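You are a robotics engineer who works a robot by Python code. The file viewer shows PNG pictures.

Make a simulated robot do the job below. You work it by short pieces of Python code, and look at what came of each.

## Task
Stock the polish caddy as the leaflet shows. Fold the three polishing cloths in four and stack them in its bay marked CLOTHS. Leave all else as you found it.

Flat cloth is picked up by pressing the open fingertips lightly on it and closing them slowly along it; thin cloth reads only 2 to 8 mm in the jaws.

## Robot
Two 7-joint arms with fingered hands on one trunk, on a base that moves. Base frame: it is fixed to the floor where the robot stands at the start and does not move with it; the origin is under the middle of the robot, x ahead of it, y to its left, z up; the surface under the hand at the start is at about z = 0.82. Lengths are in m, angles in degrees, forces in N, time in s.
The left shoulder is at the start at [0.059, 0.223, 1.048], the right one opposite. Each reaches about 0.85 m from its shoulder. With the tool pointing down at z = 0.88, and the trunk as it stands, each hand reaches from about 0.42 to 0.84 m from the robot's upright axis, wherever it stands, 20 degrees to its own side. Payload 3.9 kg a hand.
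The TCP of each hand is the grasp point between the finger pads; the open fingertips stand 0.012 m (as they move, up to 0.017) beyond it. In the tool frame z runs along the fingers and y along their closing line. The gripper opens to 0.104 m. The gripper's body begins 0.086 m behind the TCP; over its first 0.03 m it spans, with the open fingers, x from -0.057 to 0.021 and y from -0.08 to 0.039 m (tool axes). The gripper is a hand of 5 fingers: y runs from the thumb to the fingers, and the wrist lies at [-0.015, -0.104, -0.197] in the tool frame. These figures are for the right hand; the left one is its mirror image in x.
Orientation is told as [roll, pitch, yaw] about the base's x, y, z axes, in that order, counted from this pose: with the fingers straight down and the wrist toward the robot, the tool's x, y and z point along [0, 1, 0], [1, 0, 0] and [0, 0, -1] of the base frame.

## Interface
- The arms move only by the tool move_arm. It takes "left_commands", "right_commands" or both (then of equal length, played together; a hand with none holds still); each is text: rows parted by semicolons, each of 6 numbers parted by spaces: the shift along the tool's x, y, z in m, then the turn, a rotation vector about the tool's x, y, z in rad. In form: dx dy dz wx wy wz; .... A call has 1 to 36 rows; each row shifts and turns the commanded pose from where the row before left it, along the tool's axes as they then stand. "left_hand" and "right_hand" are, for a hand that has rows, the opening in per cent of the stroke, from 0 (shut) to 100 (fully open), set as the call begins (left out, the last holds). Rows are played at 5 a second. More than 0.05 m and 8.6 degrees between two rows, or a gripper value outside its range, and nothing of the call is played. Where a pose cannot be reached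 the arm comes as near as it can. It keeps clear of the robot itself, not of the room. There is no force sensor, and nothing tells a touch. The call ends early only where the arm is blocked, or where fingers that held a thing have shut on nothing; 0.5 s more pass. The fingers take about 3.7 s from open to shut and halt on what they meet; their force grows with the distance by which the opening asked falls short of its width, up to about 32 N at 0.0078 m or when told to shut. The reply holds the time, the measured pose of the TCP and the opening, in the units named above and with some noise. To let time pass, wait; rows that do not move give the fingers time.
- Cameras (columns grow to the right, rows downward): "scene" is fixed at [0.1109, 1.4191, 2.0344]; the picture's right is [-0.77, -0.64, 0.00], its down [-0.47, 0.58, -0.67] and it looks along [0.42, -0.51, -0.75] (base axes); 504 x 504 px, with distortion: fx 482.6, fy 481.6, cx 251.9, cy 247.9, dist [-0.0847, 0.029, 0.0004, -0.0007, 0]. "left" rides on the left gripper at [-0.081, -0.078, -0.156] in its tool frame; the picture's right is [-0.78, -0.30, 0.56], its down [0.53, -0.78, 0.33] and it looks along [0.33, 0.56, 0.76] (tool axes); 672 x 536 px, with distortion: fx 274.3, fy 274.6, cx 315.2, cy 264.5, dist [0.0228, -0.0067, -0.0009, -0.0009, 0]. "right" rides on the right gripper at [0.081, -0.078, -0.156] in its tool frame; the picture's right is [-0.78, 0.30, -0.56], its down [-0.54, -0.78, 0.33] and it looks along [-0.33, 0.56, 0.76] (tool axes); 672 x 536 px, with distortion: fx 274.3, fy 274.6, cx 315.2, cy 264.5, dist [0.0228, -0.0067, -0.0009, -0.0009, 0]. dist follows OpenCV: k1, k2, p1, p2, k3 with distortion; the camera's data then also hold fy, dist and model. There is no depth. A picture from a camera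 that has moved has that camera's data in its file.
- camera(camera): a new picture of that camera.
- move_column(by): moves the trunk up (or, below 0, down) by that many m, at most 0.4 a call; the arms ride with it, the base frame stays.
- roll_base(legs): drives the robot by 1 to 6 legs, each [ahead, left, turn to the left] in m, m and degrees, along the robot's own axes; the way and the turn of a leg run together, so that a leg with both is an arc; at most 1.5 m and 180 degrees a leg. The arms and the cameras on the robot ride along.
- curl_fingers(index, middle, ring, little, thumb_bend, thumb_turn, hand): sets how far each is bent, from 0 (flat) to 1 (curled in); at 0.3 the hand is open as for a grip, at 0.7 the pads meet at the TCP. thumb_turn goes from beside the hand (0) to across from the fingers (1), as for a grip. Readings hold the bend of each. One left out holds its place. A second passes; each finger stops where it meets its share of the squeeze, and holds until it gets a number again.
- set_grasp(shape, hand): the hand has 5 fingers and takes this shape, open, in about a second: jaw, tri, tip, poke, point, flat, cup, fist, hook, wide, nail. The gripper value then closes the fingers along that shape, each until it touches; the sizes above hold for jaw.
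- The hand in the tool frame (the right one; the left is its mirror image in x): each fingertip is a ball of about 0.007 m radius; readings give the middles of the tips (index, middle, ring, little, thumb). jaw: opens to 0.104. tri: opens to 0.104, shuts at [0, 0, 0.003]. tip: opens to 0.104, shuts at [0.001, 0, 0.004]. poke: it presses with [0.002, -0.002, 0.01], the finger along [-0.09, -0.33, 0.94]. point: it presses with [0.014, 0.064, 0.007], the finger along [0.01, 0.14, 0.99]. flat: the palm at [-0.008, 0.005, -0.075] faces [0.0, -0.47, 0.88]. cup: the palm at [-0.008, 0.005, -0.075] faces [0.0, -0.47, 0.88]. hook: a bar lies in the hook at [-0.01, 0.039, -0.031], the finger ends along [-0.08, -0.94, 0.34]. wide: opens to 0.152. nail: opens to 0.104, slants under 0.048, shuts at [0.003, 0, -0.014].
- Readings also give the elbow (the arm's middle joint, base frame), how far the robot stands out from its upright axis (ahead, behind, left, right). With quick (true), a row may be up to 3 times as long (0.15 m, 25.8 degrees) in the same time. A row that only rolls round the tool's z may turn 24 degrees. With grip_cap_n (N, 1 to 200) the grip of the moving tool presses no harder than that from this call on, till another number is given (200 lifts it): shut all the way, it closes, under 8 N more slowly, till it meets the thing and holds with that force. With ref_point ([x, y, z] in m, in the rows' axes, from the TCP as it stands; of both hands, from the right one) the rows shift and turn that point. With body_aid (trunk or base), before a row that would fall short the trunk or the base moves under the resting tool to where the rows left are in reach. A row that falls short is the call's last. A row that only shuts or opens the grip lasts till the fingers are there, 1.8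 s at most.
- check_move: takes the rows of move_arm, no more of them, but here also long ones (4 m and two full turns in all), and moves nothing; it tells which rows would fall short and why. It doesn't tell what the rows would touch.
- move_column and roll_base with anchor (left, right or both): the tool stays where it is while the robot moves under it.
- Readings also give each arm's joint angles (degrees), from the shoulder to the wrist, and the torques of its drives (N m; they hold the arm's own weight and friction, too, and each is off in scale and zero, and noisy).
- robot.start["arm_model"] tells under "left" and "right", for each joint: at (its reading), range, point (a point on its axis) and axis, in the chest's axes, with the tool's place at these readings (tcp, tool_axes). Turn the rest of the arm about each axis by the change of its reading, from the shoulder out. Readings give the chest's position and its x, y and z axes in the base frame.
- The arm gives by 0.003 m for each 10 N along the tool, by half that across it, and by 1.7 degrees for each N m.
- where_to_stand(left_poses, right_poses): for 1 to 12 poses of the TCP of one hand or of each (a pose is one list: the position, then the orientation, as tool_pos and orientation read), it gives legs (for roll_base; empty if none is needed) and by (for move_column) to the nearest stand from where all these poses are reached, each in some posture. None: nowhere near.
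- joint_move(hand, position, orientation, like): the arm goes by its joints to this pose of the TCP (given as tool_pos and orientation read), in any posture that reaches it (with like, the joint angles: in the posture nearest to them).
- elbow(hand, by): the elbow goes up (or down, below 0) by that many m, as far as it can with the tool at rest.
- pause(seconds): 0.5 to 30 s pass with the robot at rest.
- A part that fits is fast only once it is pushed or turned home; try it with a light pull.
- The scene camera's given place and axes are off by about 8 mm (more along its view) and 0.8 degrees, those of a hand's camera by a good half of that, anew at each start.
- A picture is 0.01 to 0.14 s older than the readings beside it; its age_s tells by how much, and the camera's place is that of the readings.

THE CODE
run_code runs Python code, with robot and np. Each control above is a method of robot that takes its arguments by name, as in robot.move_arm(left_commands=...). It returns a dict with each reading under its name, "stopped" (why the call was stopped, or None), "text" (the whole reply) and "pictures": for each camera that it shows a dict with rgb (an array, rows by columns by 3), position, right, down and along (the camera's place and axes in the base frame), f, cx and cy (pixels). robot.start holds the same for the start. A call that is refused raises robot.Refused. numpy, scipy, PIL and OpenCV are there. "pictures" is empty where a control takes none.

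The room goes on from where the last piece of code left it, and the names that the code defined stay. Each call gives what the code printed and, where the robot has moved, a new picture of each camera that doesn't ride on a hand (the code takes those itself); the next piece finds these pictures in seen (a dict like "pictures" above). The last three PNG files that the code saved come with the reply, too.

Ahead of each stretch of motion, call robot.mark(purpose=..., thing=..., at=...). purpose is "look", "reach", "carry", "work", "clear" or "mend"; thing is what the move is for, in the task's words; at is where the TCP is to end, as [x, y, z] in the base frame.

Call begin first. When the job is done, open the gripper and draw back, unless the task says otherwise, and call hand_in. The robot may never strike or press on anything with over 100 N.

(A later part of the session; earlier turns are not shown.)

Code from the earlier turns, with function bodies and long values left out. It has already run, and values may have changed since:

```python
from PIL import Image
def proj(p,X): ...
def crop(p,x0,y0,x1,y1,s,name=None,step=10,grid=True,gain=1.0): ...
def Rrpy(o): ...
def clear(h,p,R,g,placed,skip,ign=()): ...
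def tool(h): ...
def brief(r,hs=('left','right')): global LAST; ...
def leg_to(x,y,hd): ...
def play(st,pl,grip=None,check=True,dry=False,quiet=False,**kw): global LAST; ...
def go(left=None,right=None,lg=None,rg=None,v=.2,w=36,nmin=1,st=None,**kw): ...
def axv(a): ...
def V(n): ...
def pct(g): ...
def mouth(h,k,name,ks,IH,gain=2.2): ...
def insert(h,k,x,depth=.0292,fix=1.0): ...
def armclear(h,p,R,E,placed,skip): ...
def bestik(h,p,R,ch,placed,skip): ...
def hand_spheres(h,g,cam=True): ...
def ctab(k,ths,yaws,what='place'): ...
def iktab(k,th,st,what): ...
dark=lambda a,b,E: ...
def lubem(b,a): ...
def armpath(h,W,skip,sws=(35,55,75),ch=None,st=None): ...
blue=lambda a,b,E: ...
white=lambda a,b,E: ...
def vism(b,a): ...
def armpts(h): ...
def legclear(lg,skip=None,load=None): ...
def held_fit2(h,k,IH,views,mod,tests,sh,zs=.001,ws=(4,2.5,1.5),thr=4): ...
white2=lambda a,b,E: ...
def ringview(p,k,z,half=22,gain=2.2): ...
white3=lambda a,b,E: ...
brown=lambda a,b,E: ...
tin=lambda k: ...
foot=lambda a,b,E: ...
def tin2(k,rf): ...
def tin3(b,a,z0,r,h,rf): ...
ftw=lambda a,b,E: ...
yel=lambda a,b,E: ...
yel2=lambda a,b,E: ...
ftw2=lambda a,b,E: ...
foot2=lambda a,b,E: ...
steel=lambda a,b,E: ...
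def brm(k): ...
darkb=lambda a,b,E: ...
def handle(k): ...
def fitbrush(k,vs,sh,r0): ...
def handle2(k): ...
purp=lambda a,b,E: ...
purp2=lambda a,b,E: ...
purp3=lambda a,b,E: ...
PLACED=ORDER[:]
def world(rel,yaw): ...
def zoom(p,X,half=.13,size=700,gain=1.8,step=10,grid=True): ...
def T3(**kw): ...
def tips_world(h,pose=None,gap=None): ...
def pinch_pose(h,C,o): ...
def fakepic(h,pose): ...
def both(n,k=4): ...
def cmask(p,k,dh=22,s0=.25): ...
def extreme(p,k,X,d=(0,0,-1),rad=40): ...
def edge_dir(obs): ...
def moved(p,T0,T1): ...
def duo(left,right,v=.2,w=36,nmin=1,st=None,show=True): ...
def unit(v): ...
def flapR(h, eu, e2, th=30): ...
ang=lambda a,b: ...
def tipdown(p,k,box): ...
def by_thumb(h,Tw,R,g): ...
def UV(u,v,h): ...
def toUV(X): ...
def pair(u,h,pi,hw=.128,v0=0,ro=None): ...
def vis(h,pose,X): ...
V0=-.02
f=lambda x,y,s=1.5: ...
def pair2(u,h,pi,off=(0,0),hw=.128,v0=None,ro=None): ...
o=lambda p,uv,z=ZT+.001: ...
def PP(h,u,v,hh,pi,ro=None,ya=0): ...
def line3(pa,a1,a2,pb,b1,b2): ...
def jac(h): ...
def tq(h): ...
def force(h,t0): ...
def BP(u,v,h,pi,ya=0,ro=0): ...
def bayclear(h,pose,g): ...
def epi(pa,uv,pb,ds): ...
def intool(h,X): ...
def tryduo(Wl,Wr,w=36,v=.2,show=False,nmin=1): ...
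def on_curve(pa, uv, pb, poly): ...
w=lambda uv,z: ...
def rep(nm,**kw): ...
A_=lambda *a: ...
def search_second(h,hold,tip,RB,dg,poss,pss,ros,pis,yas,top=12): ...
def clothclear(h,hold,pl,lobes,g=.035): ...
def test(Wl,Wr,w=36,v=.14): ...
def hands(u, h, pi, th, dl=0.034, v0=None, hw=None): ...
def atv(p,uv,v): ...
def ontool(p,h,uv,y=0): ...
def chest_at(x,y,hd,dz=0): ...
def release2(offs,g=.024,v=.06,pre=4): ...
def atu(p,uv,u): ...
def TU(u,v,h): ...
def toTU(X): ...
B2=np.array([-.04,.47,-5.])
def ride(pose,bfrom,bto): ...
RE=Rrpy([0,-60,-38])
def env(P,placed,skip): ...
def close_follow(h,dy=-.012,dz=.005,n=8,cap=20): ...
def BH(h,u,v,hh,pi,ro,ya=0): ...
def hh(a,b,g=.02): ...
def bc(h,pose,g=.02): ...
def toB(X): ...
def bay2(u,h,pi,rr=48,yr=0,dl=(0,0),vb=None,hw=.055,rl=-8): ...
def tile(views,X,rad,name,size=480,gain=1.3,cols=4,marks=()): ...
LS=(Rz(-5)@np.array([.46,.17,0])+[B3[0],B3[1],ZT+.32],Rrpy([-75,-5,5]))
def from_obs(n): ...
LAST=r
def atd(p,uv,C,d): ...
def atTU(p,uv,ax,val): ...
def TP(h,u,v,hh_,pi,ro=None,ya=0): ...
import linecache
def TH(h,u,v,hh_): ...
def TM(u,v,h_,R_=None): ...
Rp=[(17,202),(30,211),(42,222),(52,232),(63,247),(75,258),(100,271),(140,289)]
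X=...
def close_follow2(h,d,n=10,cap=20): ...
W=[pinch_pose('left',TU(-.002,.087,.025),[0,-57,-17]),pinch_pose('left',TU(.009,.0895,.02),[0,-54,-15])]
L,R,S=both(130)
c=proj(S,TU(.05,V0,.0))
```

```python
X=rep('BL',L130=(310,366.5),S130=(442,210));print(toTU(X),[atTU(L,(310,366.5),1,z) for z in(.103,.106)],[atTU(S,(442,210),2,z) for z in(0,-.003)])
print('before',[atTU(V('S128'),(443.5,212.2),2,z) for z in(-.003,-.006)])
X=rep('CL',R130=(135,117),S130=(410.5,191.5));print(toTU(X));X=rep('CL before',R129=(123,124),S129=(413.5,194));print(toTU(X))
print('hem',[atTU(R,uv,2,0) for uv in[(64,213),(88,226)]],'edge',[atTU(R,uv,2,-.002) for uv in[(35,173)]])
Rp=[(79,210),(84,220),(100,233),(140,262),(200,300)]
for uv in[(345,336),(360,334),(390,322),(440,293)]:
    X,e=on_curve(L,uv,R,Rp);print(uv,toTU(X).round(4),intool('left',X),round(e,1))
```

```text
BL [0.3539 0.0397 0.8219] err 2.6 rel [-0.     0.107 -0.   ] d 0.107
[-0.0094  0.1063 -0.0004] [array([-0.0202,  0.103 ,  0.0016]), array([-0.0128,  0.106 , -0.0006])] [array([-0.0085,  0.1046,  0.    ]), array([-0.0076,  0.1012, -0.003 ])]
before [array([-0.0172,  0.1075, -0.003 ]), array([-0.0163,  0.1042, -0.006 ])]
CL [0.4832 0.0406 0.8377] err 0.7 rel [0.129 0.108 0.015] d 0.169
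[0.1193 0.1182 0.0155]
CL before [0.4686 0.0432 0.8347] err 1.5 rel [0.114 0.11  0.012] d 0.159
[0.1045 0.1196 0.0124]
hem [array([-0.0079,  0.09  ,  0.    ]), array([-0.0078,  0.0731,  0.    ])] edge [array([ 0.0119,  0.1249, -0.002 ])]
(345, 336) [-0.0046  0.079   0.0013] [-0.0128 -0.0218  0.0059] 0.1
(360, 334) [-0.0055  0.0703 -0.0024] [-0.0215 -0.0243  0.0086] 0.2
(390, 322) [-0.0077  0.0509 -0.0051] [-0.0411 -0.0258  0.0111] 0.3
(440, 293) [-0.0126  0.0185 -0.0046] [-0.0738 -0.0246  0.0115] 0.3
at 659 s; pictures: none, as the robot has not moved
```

```python
tl=np.array(LAST['left_fingertips'][4]);RQ=Rrpy([0,-50,-14]);print(toTU(tips_world('left')[2]))
def TQ(u,v,h_): return TU(u,v,h_)-RQ@tl,RQ
robot.mark(purpose='mend',thing='teal polishing cloth: draw both layers back over the table edge',at=[float(v) for v in TQ(-.002,.091,.0062)[0]])
t0=tq('left')
go(left=[TQ(.0095,.091,.007)],v=.025);print(force('left',t0).round(1))
go(left=[TQ(-.002,.091,.0062)],v=.02);print(force('left',t0).round(1),toTU(tips_world('left')[2]))
L,R,S=both(131)
Image.fromarray(np.hstack([crop(L,250,250,450,450,4.5,None,step=20,gain=1.4),crop(R,0,110,200,310,4.5,None,step=20,gain=1.4)])).save('a.png')
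c=proj(S,TU(.05,V0,.0));crop(S,c[0]-60,c[1]-60,c[0]+60,c[1]+60,8,'b.png',gain=1.4)
```

```text
[0.0054 0.092  0.0157]
t 659.7 stopped: None base [-0.1363, -0.0216, -5.1] chest [-0.1521, -0.0215, 1.1777]
  left [0.3723 0.0207 0.8372] [ -0.6 -49.9 -13.6] gap 0.0 q [39.9, 38.3, -84.2, 107.6, -50.5, -63.5, 103.0] el [0.088, 0.37, 0.965]
  NOTE ["left joints allow a turn about the tool's z of: [120.0, -140.0]"]
[-0.4 -0.1  1.7]
t 661.1 stopped: None base [-0.1363, -0.0215, -5.1] chest [-0.1525, -0.0214, 1.1785]
  left [0.3599 0.0216 0.8354] [ -0.1 -50.2 -14. ] gap 0.0 q [39.3, 38.7, -85.7, 108.9, -52.0, -65.3, 103.2] el [0.085, 0.372, 0.965]
  NOTE ["left joints allow a turn about the tool's z of: [120.0, -140.0]"]
[ 3.1 -1.9  1.3] [-0.0019  0.0901  0.0068]
at 661 s; pictures: scene, a.png, b.png
```

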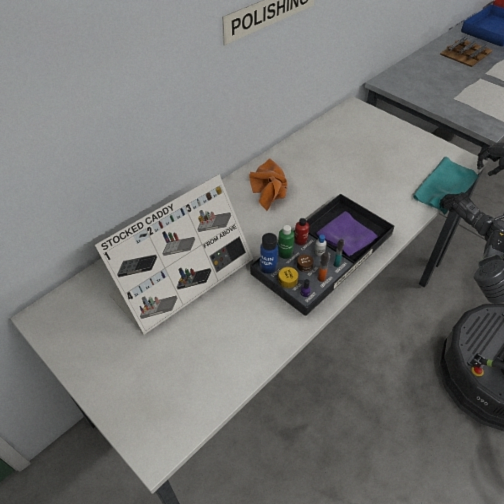

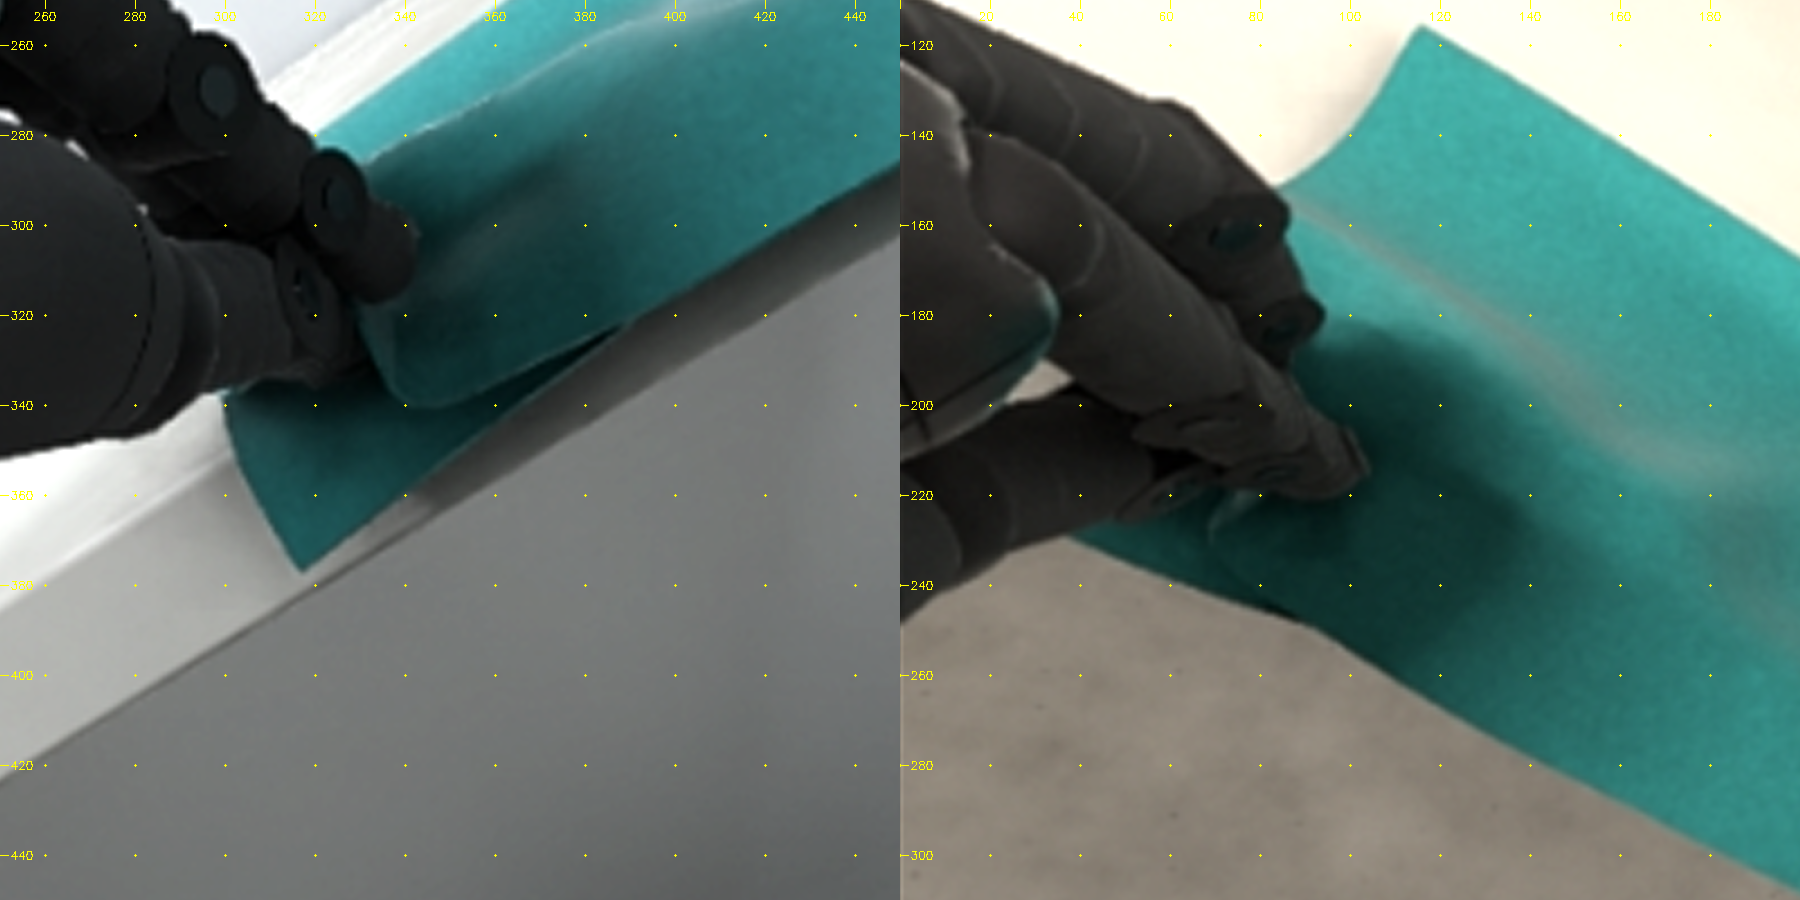

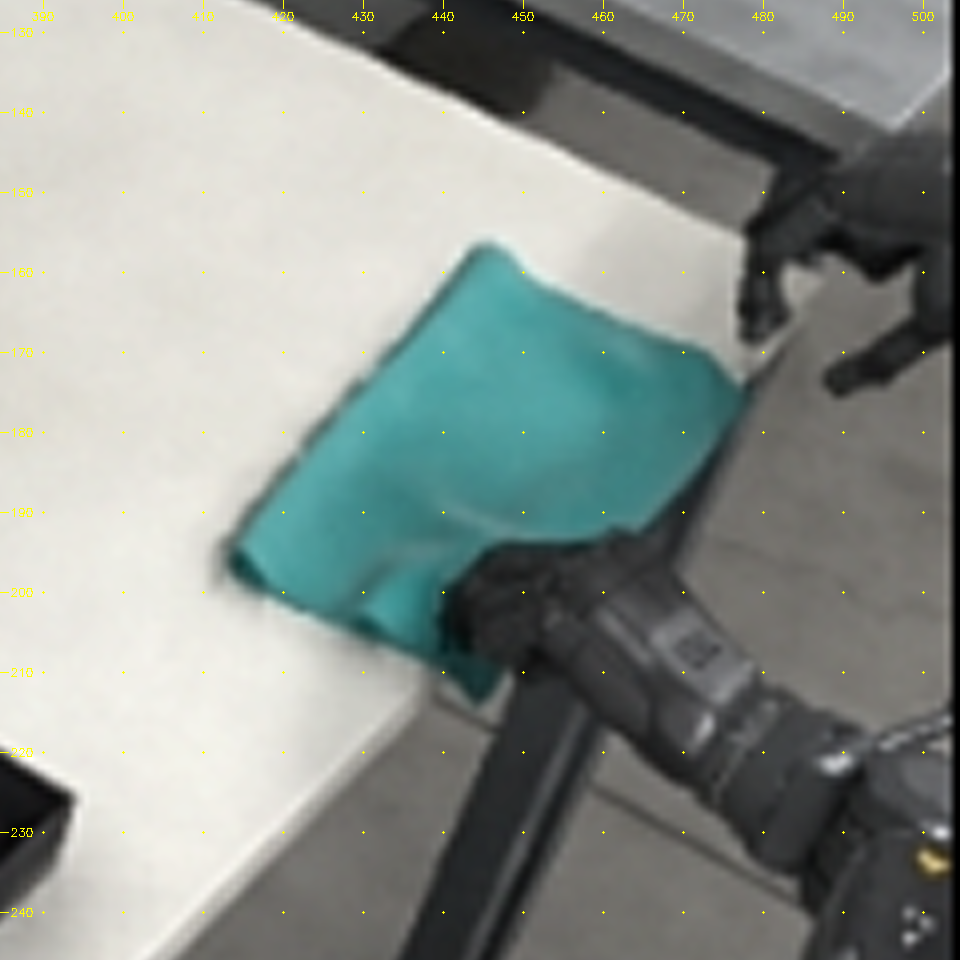

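```python
x=release2({'left':[(.002,0,.011),(-.02,.004,.013),(-.04,.012,.022),(-.06,.025,.05)]},g=.022,v=.06)
robot.mark(purpose='clear',thing='teal polishing cloth, folded in half',at=[float(v) for v in x[1]['left'][-1][0]])
r=play(*x,{'left':pct(.022)})
L,R,S=both(132)
Image.fromarray(np.hstack([crop(L,280,260,480,460,4.5,None,step=20,gain=1.4),crop(R,0,110,200,310,4.5,None,step=20,gain=1.4)])).save('a.png')
c=proj(S,TU(.05,V0,.0));crop(S,c[0]-60,c[1]-60,c[0]+60,c[1]+60,8,'b.png',gain=1.4)
```

```text
t 664.1 stopped: None base [-0.1363, -0.0216, -5.1] chest [-0.1523, -0.0211, 1.1781]
  left [0.3029 0.0517 0.8841] [ -0.  -50.1 -14.1] gap 0.0237 q [36.7, 47.9, -85.8, 126.6, -51.4, -71.5, 96.7] el [0.06, 0.415, 0.985]
  NOTE ["left joints allow a turn about the tool's z of: [120.0, -120.0]"]
at 664 s; pictures: scene, a.png, b.png
```

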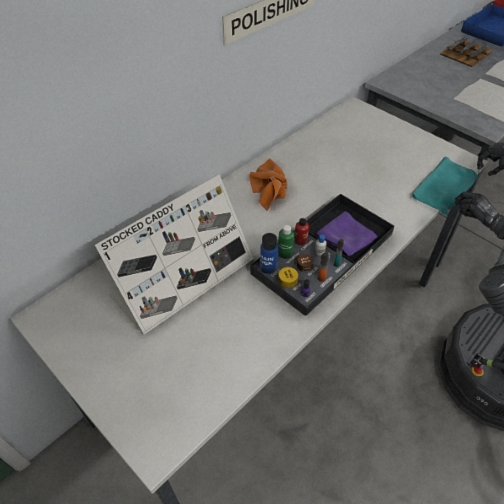

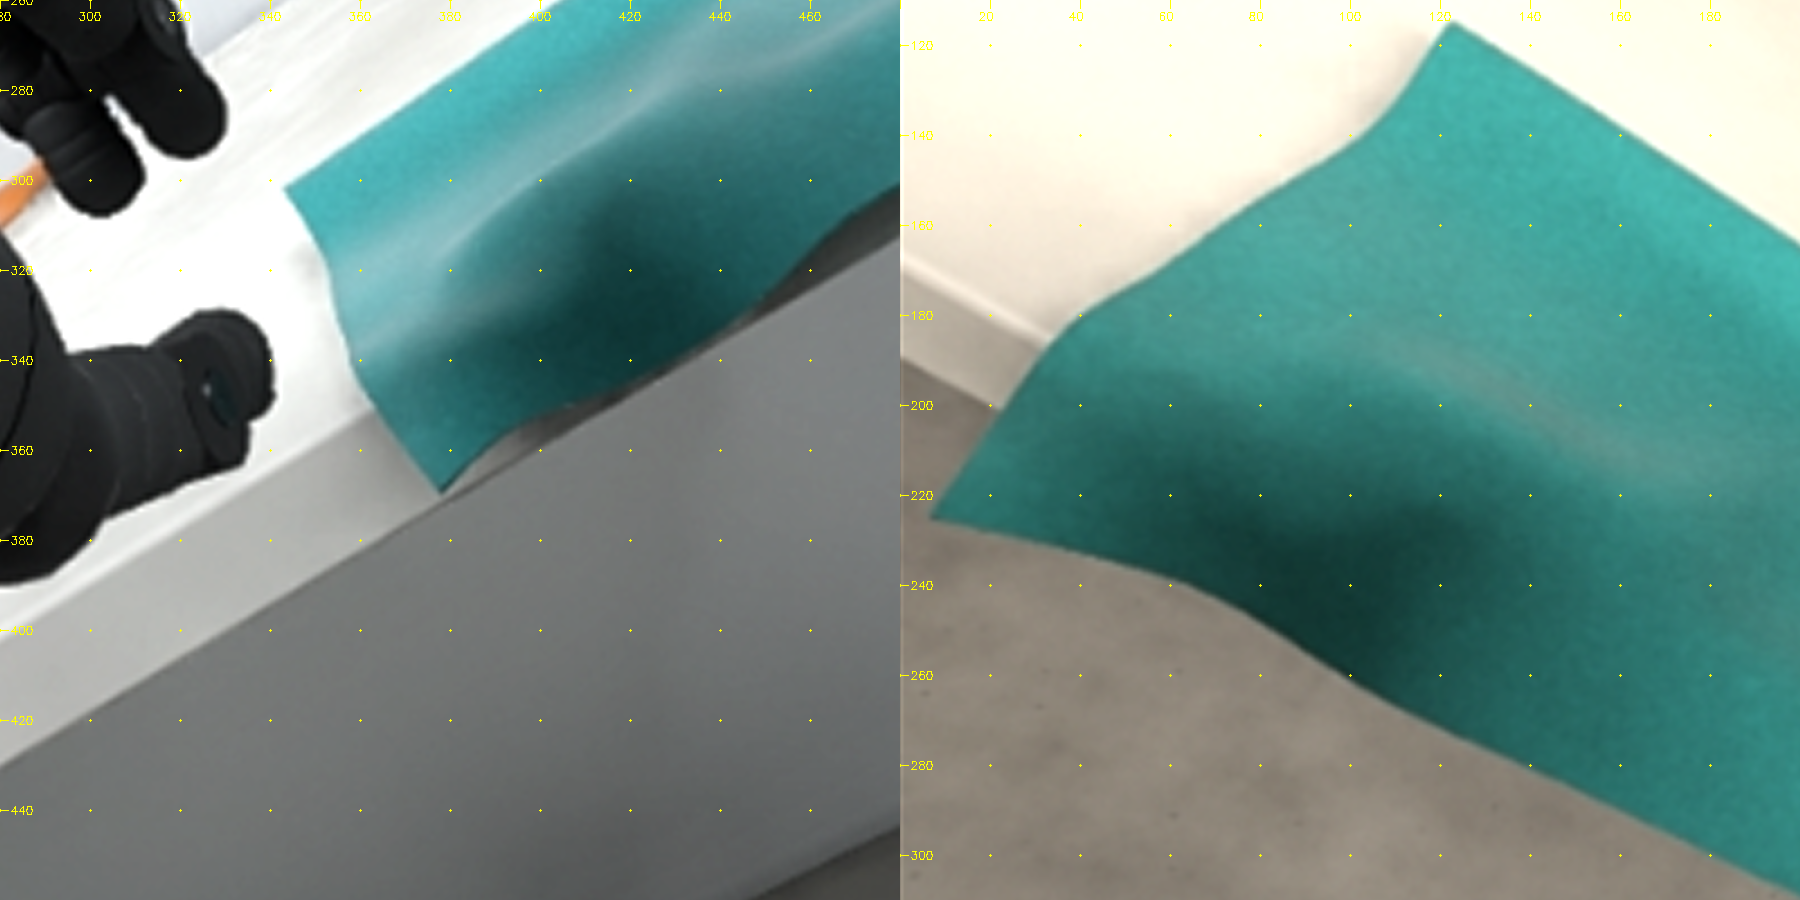

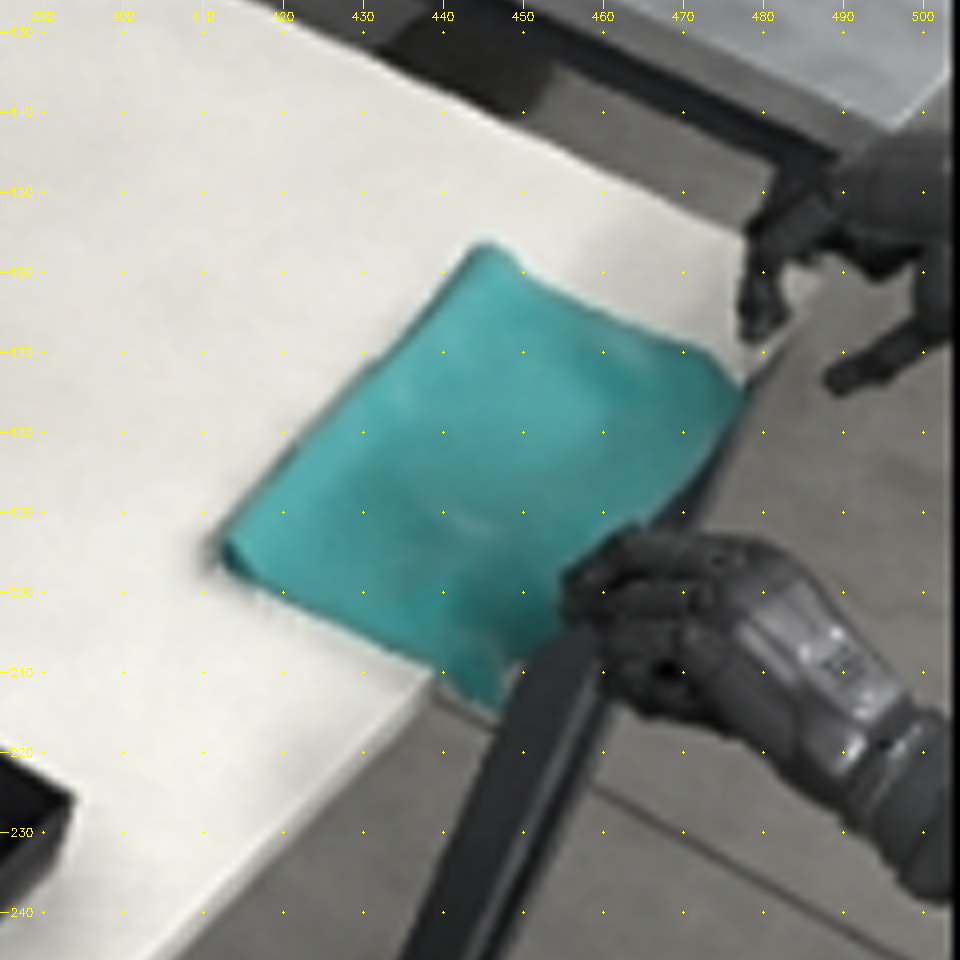

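```python
X=rep('TL',L132=(378,369.5),R132=(7,225));print(toTU(X))
X=rep('TL',L132=(378,369.5),R132=(7,225),S132=(446.5,215));print(toTU(X))
X=rep('BL131',L131=(317,377),S131=(444.5,214));print(toTU(X))
X=rep('CL',L132=(343,302),R132=(123,114.5));print(toTU(X))
Rp=[(7,225),(30,230),(55,237),(75,246),(100,261),(140,281),(200,308)]
for uv in[(386,361),(395,355),(410,349),(430,340),(460,315)]:
    X,e=on_curve(L,uv,R,Rp);print(uv,toTU(X).round(4),round(e,1))
Image.fromarray(np.hstack([crop(L,345,325,415,385,13,None,gain=2),crop(S,430,195,465,225,26,None,gain=1.8,step=5)])).save('a.png')
```

```text
TL [0.3318 0.0432 0.8126] err 0.7 rel [-0.022  0.11  -0.01 ] d 0.113
[-0.0317  0.108  -0.0096]
TL [0.3319 0.0428 0.8134] err 1.4 rel [-0.022  0.11  -0.009] d 0.112
[-0.0316  0.1075 -0.0088]
BL131 [0.3404 0.0377 0.8079] err 3.6 rel [-0.014  0.105 -0.014] d 0.107
[-0.0227  0.1032 -0.0143]
CL [0.4734 0.0474 0.839 ] err 0.4 rel [0.119 0.114 0.017] d 0.166
[0.109  0.1242 0.0167]
(386, 361) [-0.0279  0.0991 -0.0093] 0.1
(395, 355) [-0.0245  0.0909 -0.0106] 0.0
(410, 349) [-0.0198  0.0787 -0.0151] 0.2
(430, 340) [-0.0193  0.0616 -0.0174] 0.3
(460, 315) [-0.0236  0.0324 -0.0101] 0.1
at 664 s; pictures: a.png
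```

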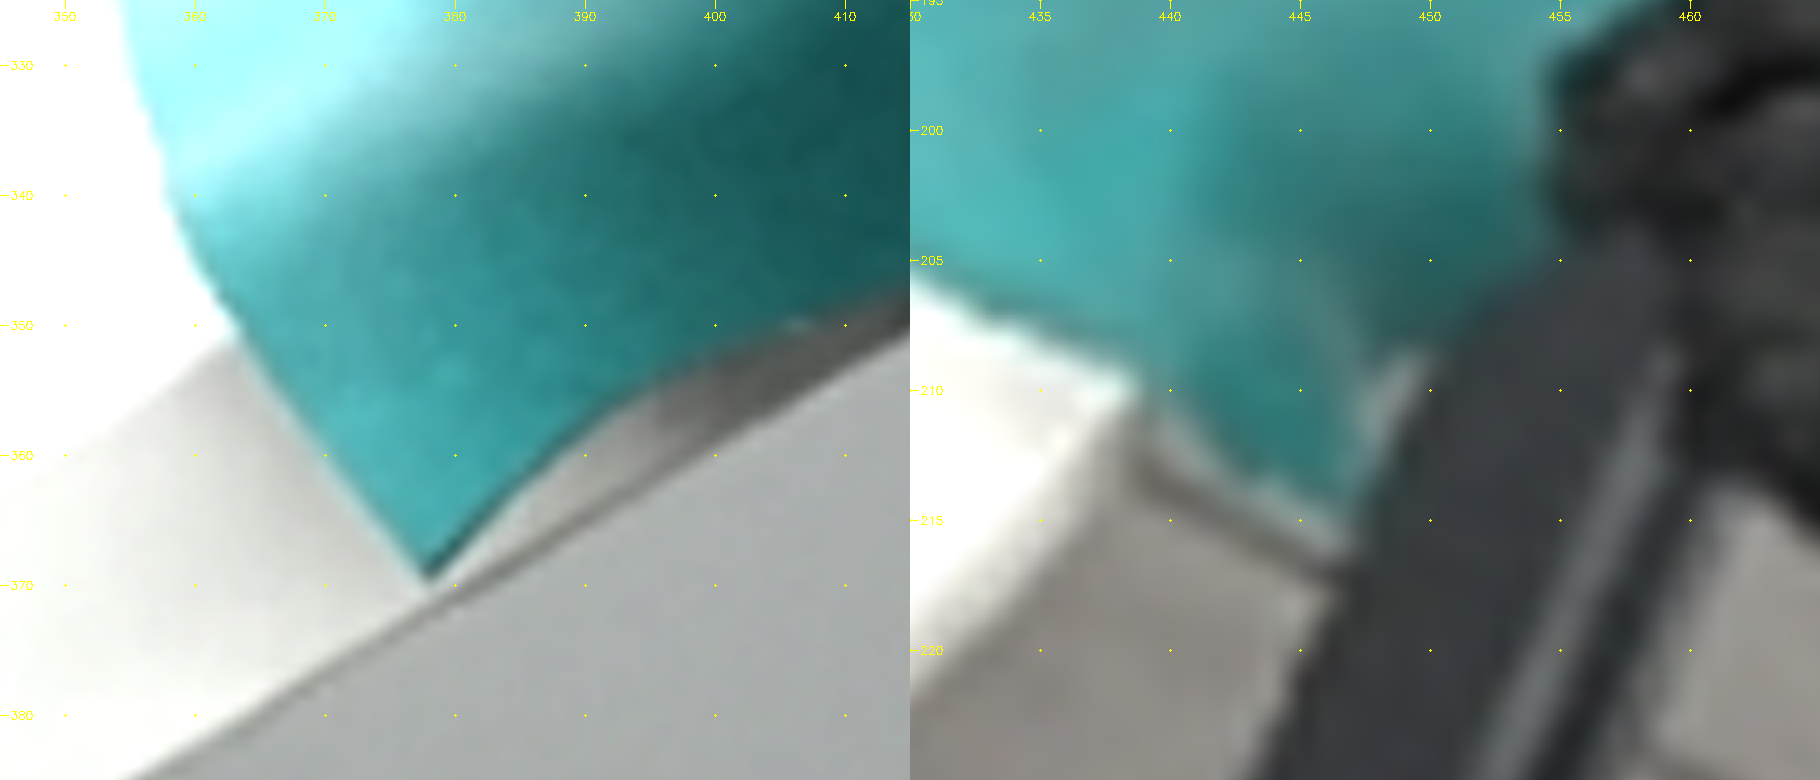

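```python
bN=np.array(LAST['robot x, y, heading']);gE=.042
SO=(by_thumb('right',TU(-.072,.135,-.02),RE,gE),RE)
Wr=[ride(SO,B2,bN)];Wl=[ride(LS,B2,bN)];print(toTU(Wr[0][0]),toTU(Wl[0][0]))
x=tryduo(Wl,Wr,v=.2,w=40,show=True)
print([round(clear('right',*q,gE,PLACED,None)[0],3) for q in x[1]['right']],[round(clear('left',*q,gE,PLACED,None)[0],3) for q in x[1]['left']])
```

```text
[-0.1171 -0.3699  0.0057] [ 0.1575 -0.0532  0.32  ]
dist [205, 213, 232, 257, 286, 320, 356, 394, 434, 474, 507, 524]
clear 36 rows 12
{'left': [17, 17, 17, 19, 22, 27, 30, 30, 30, 30, 30, 30], 'right': [16, 13, 11, 9, 9, 10, 12, 15, 19, 24, 28, 30]}
ok rows 12 dist 0.205 0.524
[np.float64(0.092), np.float64(0.088), np.float64(0.084), np.float64(0.081), np.float64(0.078), np.float64(0.077), np.float64(0.078), np.float64(0.079), np.float64(0.082), np.float64(0.073), np.float64(0.069), np.float64(0.07)] [np.float64(0.076), np.float64(0.079), np.float64(0.093), np.float64(0.114), np.float64(0.14), np.float64(0.167), np.float64(0.194), np.float64(0.219), np.float64(0.238), np.float64(0.257), np.float64(0.272), np.float64(0.279)]
at 664 s; pictures: scene
```

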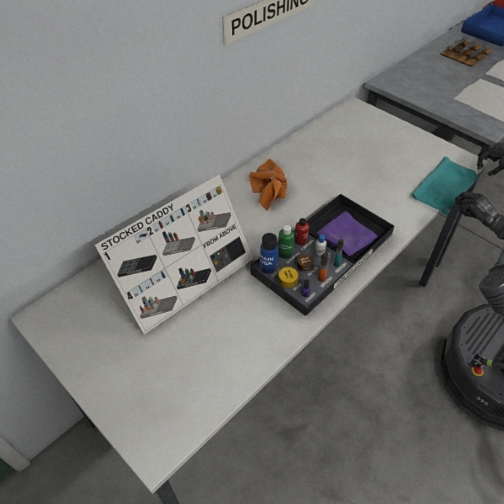

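```python
robot.mark(purpose='reach',thing='open corner of the half-folded teal cloth',at=SO[0].round(3).tolist())
play(*x,{'right':pct(gE),'left':pct(.046)})
lg=leg_to(*B2)
if legclear(lg)>.02: brief(robot.roll_base(legs=[lg]))
L,R,S=both(133,3)
Ot=TU(-.0317,.108,-.0096);Ob=TU(-.018,.105,-.012)
tile(['R133','L133'],Ob,.05,'a.png',size=900,cols=2,marks=[Ot,Ob,TU(0,.108,0),TU(0,.14,0),tips_world('right')[2]])
print(toTU(tips_world('right')[2]))
```

```text
t 667.6 stopped: None base [-0.1364, -0.0216, -5.1] chest [-0.1519, -0.0226, 1.1783]
  left [ 0.5075 -0.1335  1.1411] [-74.7  -5.1   4.9] gap 0.0449 q [77.1, 24.9, -68.1, 83.0, 44.9, -25.2, 105.5] el [0.212, 0.293, 1.106]
  right [ 0.208  -0.4262  0.8272] [  0.4 -59.9 -38.1] gap 0.0419 q [33.6, 59.6, -98.1, 113.8, -54.9, -110.0, 123.9] el [-0.063, -0.527, 1.02]
  NOTE ["left joints allow a turn about the tool's z of: [100.0, -110.0]", "right joints allow a turn about the tool's z of: [150.0, -280.0]"]
leg [0.0528, 0.4982, 0.1] clear (np.float64(0.04233539108865516), 'table', np.float64(1.0))
t 670.6 stopped: None base [-0.0408, 0.4644, -4.9] chest [-0.058, 0.4635, 1.1783]
  left [0.6017 0.354  1.1414] [-74.7  -5.2   5. ] gap 0.0449 q [77.2, 24.9, -68.1, 83.0, 44.9, -25.2, 105.5] el [0.306, 0.781, 1.106]
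  right [0.303  0.0612 0.8267] [  0.5 -59.8 -38.1] gap 0.0419 q [33.6, 59.6, -98.1, 113.8, -54.9, -110.0, 123.9] el [0.032, -0.039, 1.02]
[-0.0722  0.1306 -0.0219]
at 671 s; pictures: scene, a.png
```

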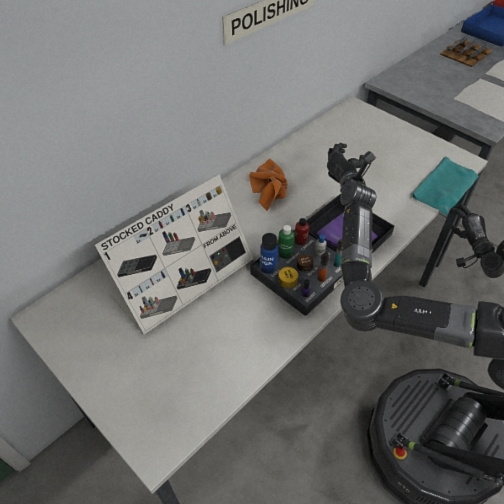

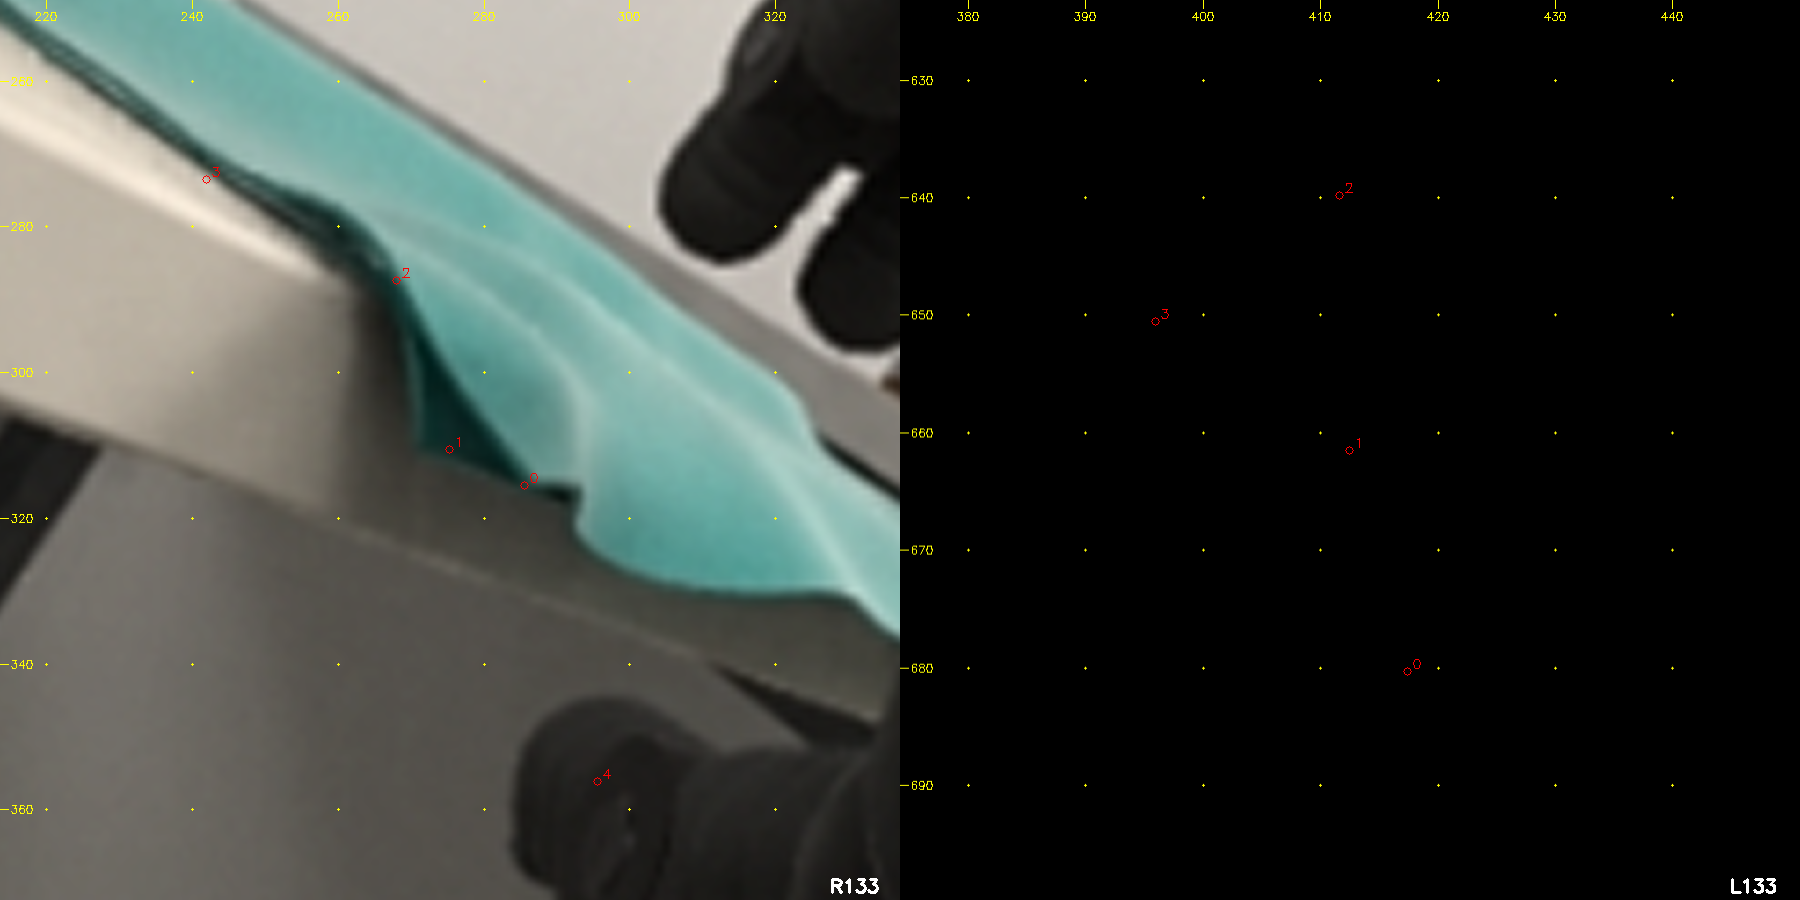

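```python
print(atTU(R,(271.5,311),1,.107),atTU(R,(286,315.5),1,.108),atTU(R,(264,286),2,0),atTU(R,(240,281),2,-.001))
W=[(by_thumb('right',TU(*t),RE,gE),RE) for t in[(-.045,.113,-.028),(-.019,.096,-.028),(-.0105,.091,-.023),(-.0112,.089,-.005),(-.0095,.087,.009),(-.001,.085,.012)]]
pl=go(right=W,v=.035,dry=True)
print([toTU(tips_world('right',q,gE)[2]).round(3).tolist() for q in pl['right']]);print([round(clear('right',*q,gE,PLACED,None)[0]*1000) for q in pl['right']])
robot.mark(purpose='reach',thing='open corner of the half-folded teal cloth',at=W[-1][0].round(3).tolist())
go(right=W,v=.035)
L,R,S=both(134,3)
crop(R,180,220,400,400,7,'a.png',gain=1.4);c=proj(S,TU(.05,V0+.05,.0));crop(S,c[0]-40,c[1]-40,c[0]+40,c[1]+40,11,'b.png',gain=1.4)
```

```text
[-0.0165  0.107  -0.0138] [-0.0321  0.108  -0.0094] [-0.006  0.119  0.   ] [-0.035   0.1679 -0.001 ]
in reach, rows 19
[[-0.07, 0.129, -0.022], [-0.065, 0.126, -0.023], [-0.06, 0.123, -0.025], [-0.054, 0.119, -0.027], [-0.049, 0.116, -0.028], [-0.043, 0.112, -0.028], [-0.037, 0.108, -0.028], [-0.032, 0.105, -0.028], [-0.026, 0.101, -0.028], [-0.02, 0.097, -0.028], [-0.015, 0.094, -0.027], [-0.011, 0.091, -0.022], [-0.011, 0.09, -0.016], [-0.011, 0.09, -0.009], [-0.011, 0.089, -0.002], [-0.011, 0.088, 0.004], [-0.009, 0.087, 0.01], [-0.004, 0.086, 0.012], [-0.001, 0.085, 0.012]]
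[41, 37, 31, 26, 21, 17, 14, 12, 12, 12, 7, 2, 3, 3, 3, 3, 5, 4, 4]
t 674.9 stopped: None base [-0.0408, 0.4645, -4.9] chest [-0.0572, 0.4647, 1.1774]
  right [0.3695 0.0121 0.8612] [ -0.7 -60.1 -37.5] gap 0.0419 q [36.9, 64.5, -87.5, 110.7, -48.8, -96.1, 122.2] el [0.03, -0.053, 1.0461]
  NOTE ["right joints allow a turn about the tool's z of: [180.0, -90.0]"]
at 675 s; pictures: scene, a.png, b.png
```

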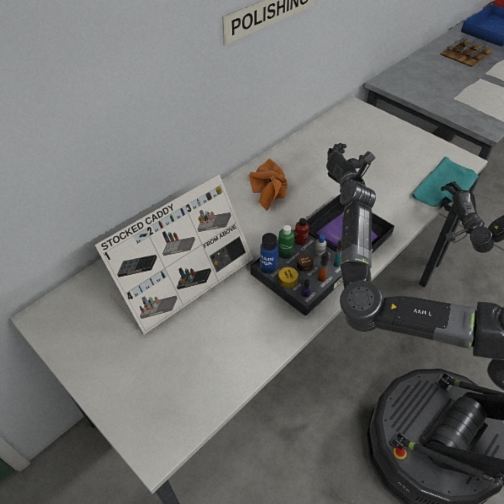

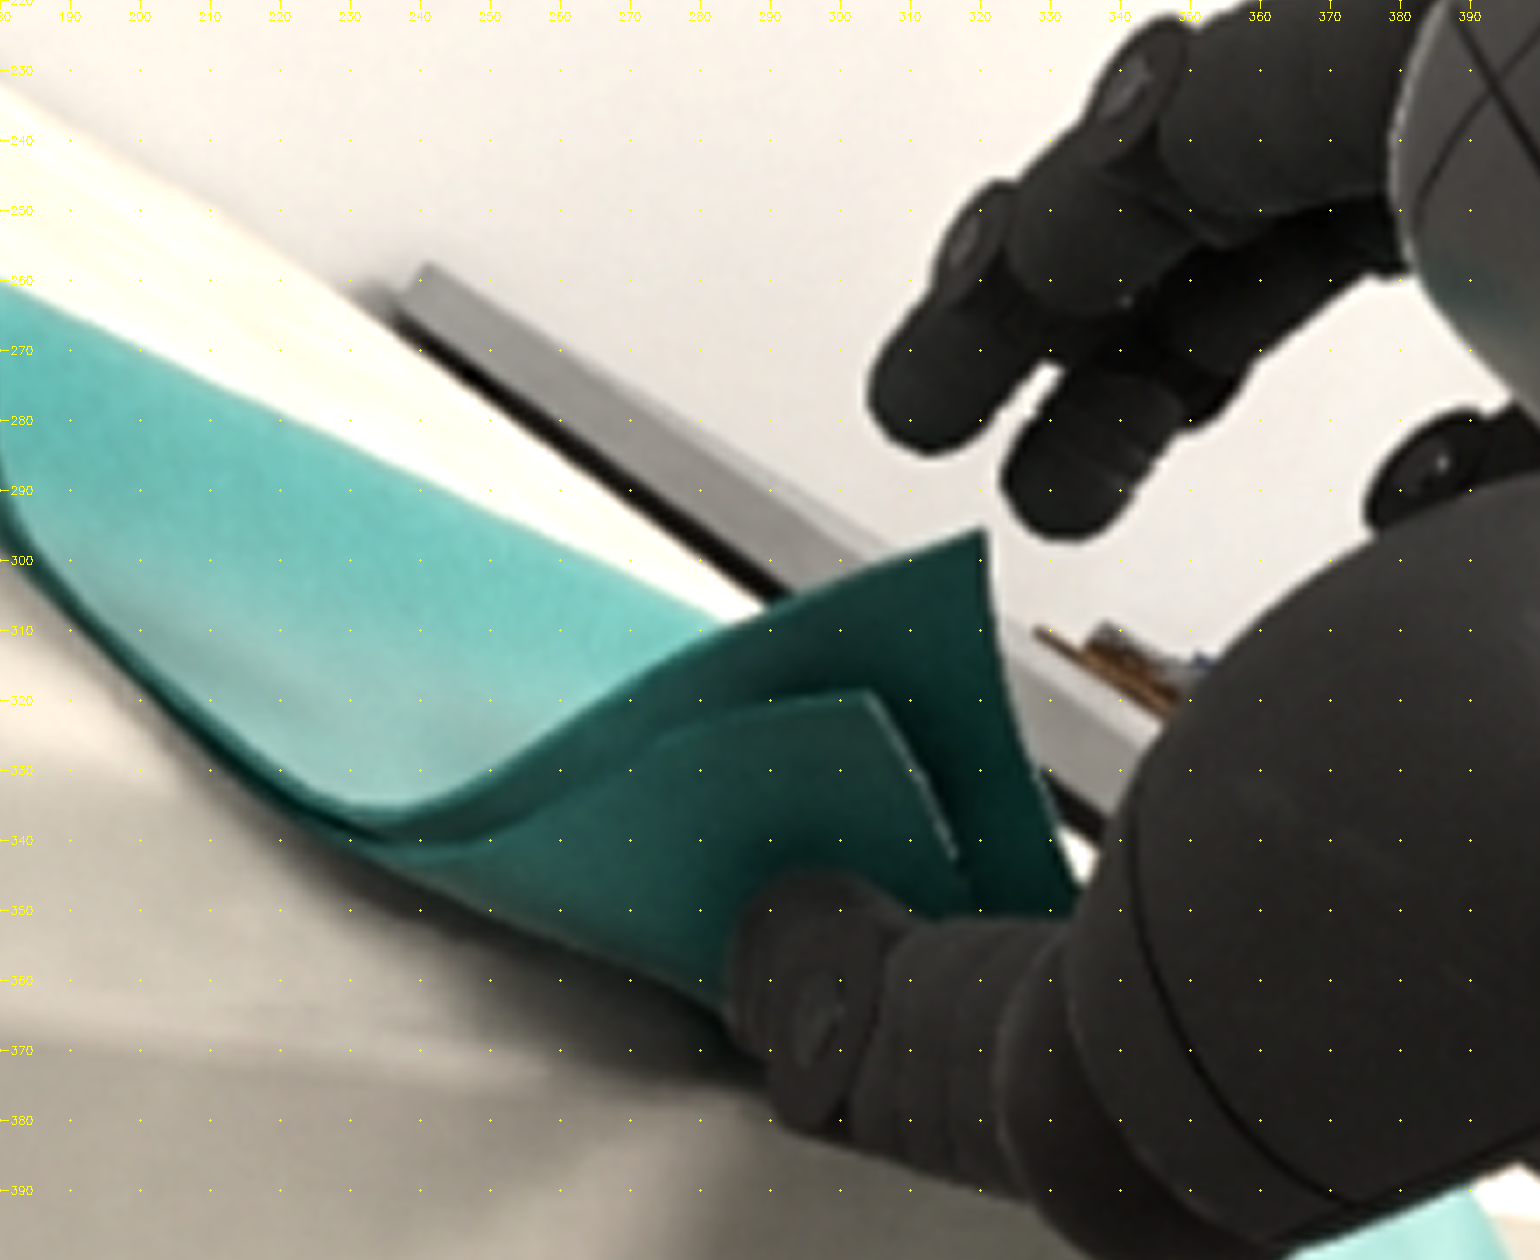

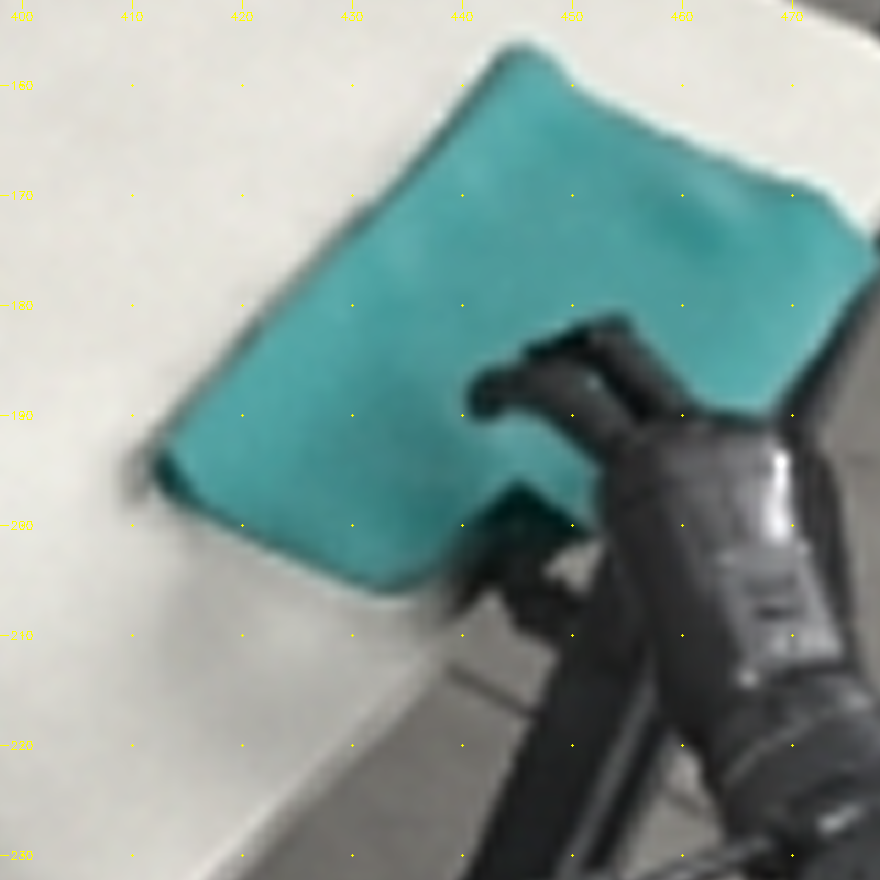

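```python
X=rep('top',R134=(321,296),S134=(445.3,196));print(toTU(X),intool('right',X))
for v in(.095,.1,.105): 
    Y=atTU(R,(304,318.5),1,v);Z=atTU(R,(321,296),1,v);print(v,Y,intool('right',TU(*Y)),Z,intool('right',TU(*Z)),proj(S,TU(*Y)).round(1),proj(S,TU(*Z)).round(1))
print(LAST['right_fingertips'])
crop(S,430,185,460,215,28,'a.png',gain=3,step=5)
```

```text
top [0.3651 0.0234 0.8739] err 0.5 rel [0.011 0.09  0.052] d 0.105
[0.0032 0.091  0.0517] [ 0.0061  0.0059 -0.0154]
0.095 [0.0026 0.095  0.0345] [ 0.0092 -0.0103 -0.0091] [0.0009 0.095  0.0515] [ 0.0081  0.0037 -0.0188] [443.4 200.2] [445.2 196.9]
0.1 [-0.0007  0.1     0.035 ] [ 0.0115 -0.0126 -0.0142] [-0.0023  0.1     0.0514] [ 0.0106  0.0009 -0.0235] [443.6 201.2] [445.3 198. ]
0.105 [-0.004   0.105   0.0355] [ 0.0139 -0.0149 -0.0192] [-0.0055  0.105   0.0513] [ 0.013  -0.0018 -0.0281] [443.7 202.3] [445.4 199.2]
[[0.009, 0.0277, 0.0036], [-0.0096, 0.0288, 0.0034], [-0.0253, -0.0067, -0.0555], [-0.036, -0.0081, -0.0619], [0.0003, -0.0291, 0.0025]]
at 675 s; pictures: a.png
```

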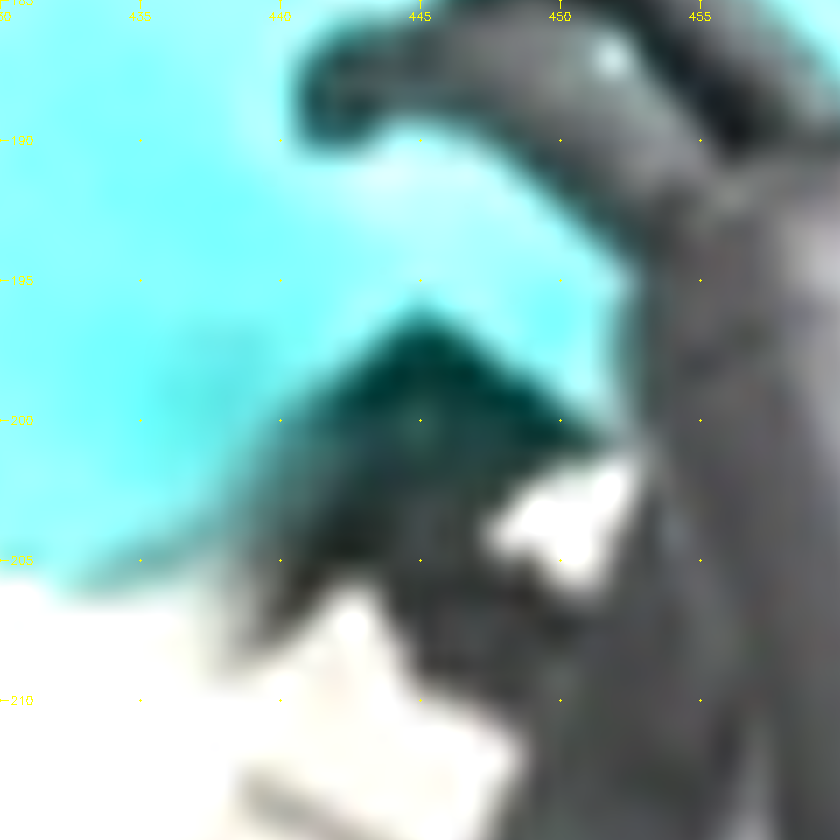

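```python
robot.mark(purpose='reach',thing='open corner of the half-folded teal cloth',at=tool('right')[0].round(3).tolist())
close_follow('right',dy=-.012,dz=.005);brief(robot.pause(seconds=.5),('right',));print(LAST['right_fingertips'])
L,R,S=both(135,3)
crop(R,180,220,400,400,7,'a.png',gain=1.8);crop(S,410,170,470,225,16,'b.png',gain=1.8,step=5)
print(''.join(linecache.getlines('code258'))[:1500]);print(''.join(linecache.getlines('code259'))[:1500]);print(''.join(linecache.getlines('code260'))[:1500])
```

```text
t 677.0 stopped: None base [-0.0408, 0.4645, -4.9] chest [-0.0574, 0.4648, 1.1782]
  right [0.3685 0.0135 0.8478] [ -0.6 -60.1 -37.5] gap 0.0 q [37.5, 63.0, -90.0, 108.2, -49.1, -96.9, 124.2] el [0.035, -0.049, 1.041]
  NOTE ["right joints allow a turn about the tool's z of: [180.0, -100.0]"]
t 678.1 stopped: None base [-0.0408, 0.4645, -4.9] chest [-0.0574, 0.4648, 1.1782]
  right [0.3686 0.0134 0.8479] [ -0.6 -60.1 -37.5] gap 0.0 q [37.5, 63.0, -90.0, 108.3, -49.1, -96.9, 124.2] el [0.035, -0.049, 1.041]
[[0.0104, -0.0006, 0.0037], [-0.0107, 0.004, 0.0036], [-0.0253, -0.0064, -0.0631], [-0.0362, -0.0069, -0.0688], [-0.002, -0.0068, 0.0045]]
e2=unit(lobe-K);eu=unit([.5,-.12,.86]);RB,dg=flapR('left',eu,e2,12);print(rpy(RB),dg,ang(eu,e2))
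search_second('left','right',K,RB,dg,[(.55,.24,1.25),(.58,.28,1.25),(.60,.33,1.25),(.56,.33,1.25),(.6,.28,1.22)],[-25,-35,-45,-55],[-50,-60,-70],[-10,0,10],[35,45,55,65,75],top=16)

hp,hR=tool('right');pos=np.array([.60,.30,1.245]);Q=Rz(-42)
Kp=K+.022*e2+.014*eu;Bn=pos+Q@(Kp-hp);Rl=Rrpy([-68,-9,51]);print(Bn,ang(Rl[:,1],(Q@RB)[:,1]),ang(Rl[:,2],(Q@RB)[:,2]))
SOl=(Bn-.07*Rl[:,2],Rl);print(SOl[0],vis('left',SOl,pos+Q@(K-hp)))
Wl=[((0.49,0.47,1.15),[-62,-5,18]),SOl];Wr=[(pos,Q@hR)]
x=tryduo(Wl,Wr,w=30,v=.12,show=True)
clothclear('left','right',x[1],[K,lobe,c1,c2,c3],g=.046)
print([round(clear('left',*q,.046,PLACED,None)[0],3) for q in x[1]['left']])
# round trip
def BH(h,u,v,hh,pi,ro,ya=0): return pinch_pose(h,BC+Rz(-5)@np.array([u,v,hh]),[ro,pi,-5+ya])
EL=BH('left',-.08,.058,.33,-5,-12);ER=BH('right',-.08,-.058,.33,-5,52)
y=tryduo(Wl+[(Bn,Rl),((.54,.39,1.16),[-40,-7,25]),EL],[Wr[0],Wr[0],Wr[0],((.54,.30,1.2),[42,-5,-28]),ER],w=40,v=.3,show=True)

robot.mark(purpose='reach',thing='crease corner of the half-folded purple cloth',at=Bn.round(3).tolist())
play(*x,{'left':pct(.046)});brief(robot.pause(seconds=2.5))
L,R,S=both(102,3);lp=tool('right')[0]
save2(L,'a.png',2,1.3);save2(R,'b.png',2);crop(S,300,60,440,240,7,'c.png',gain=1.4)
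at 678 s; pictures: scene, a.png, b.png
```

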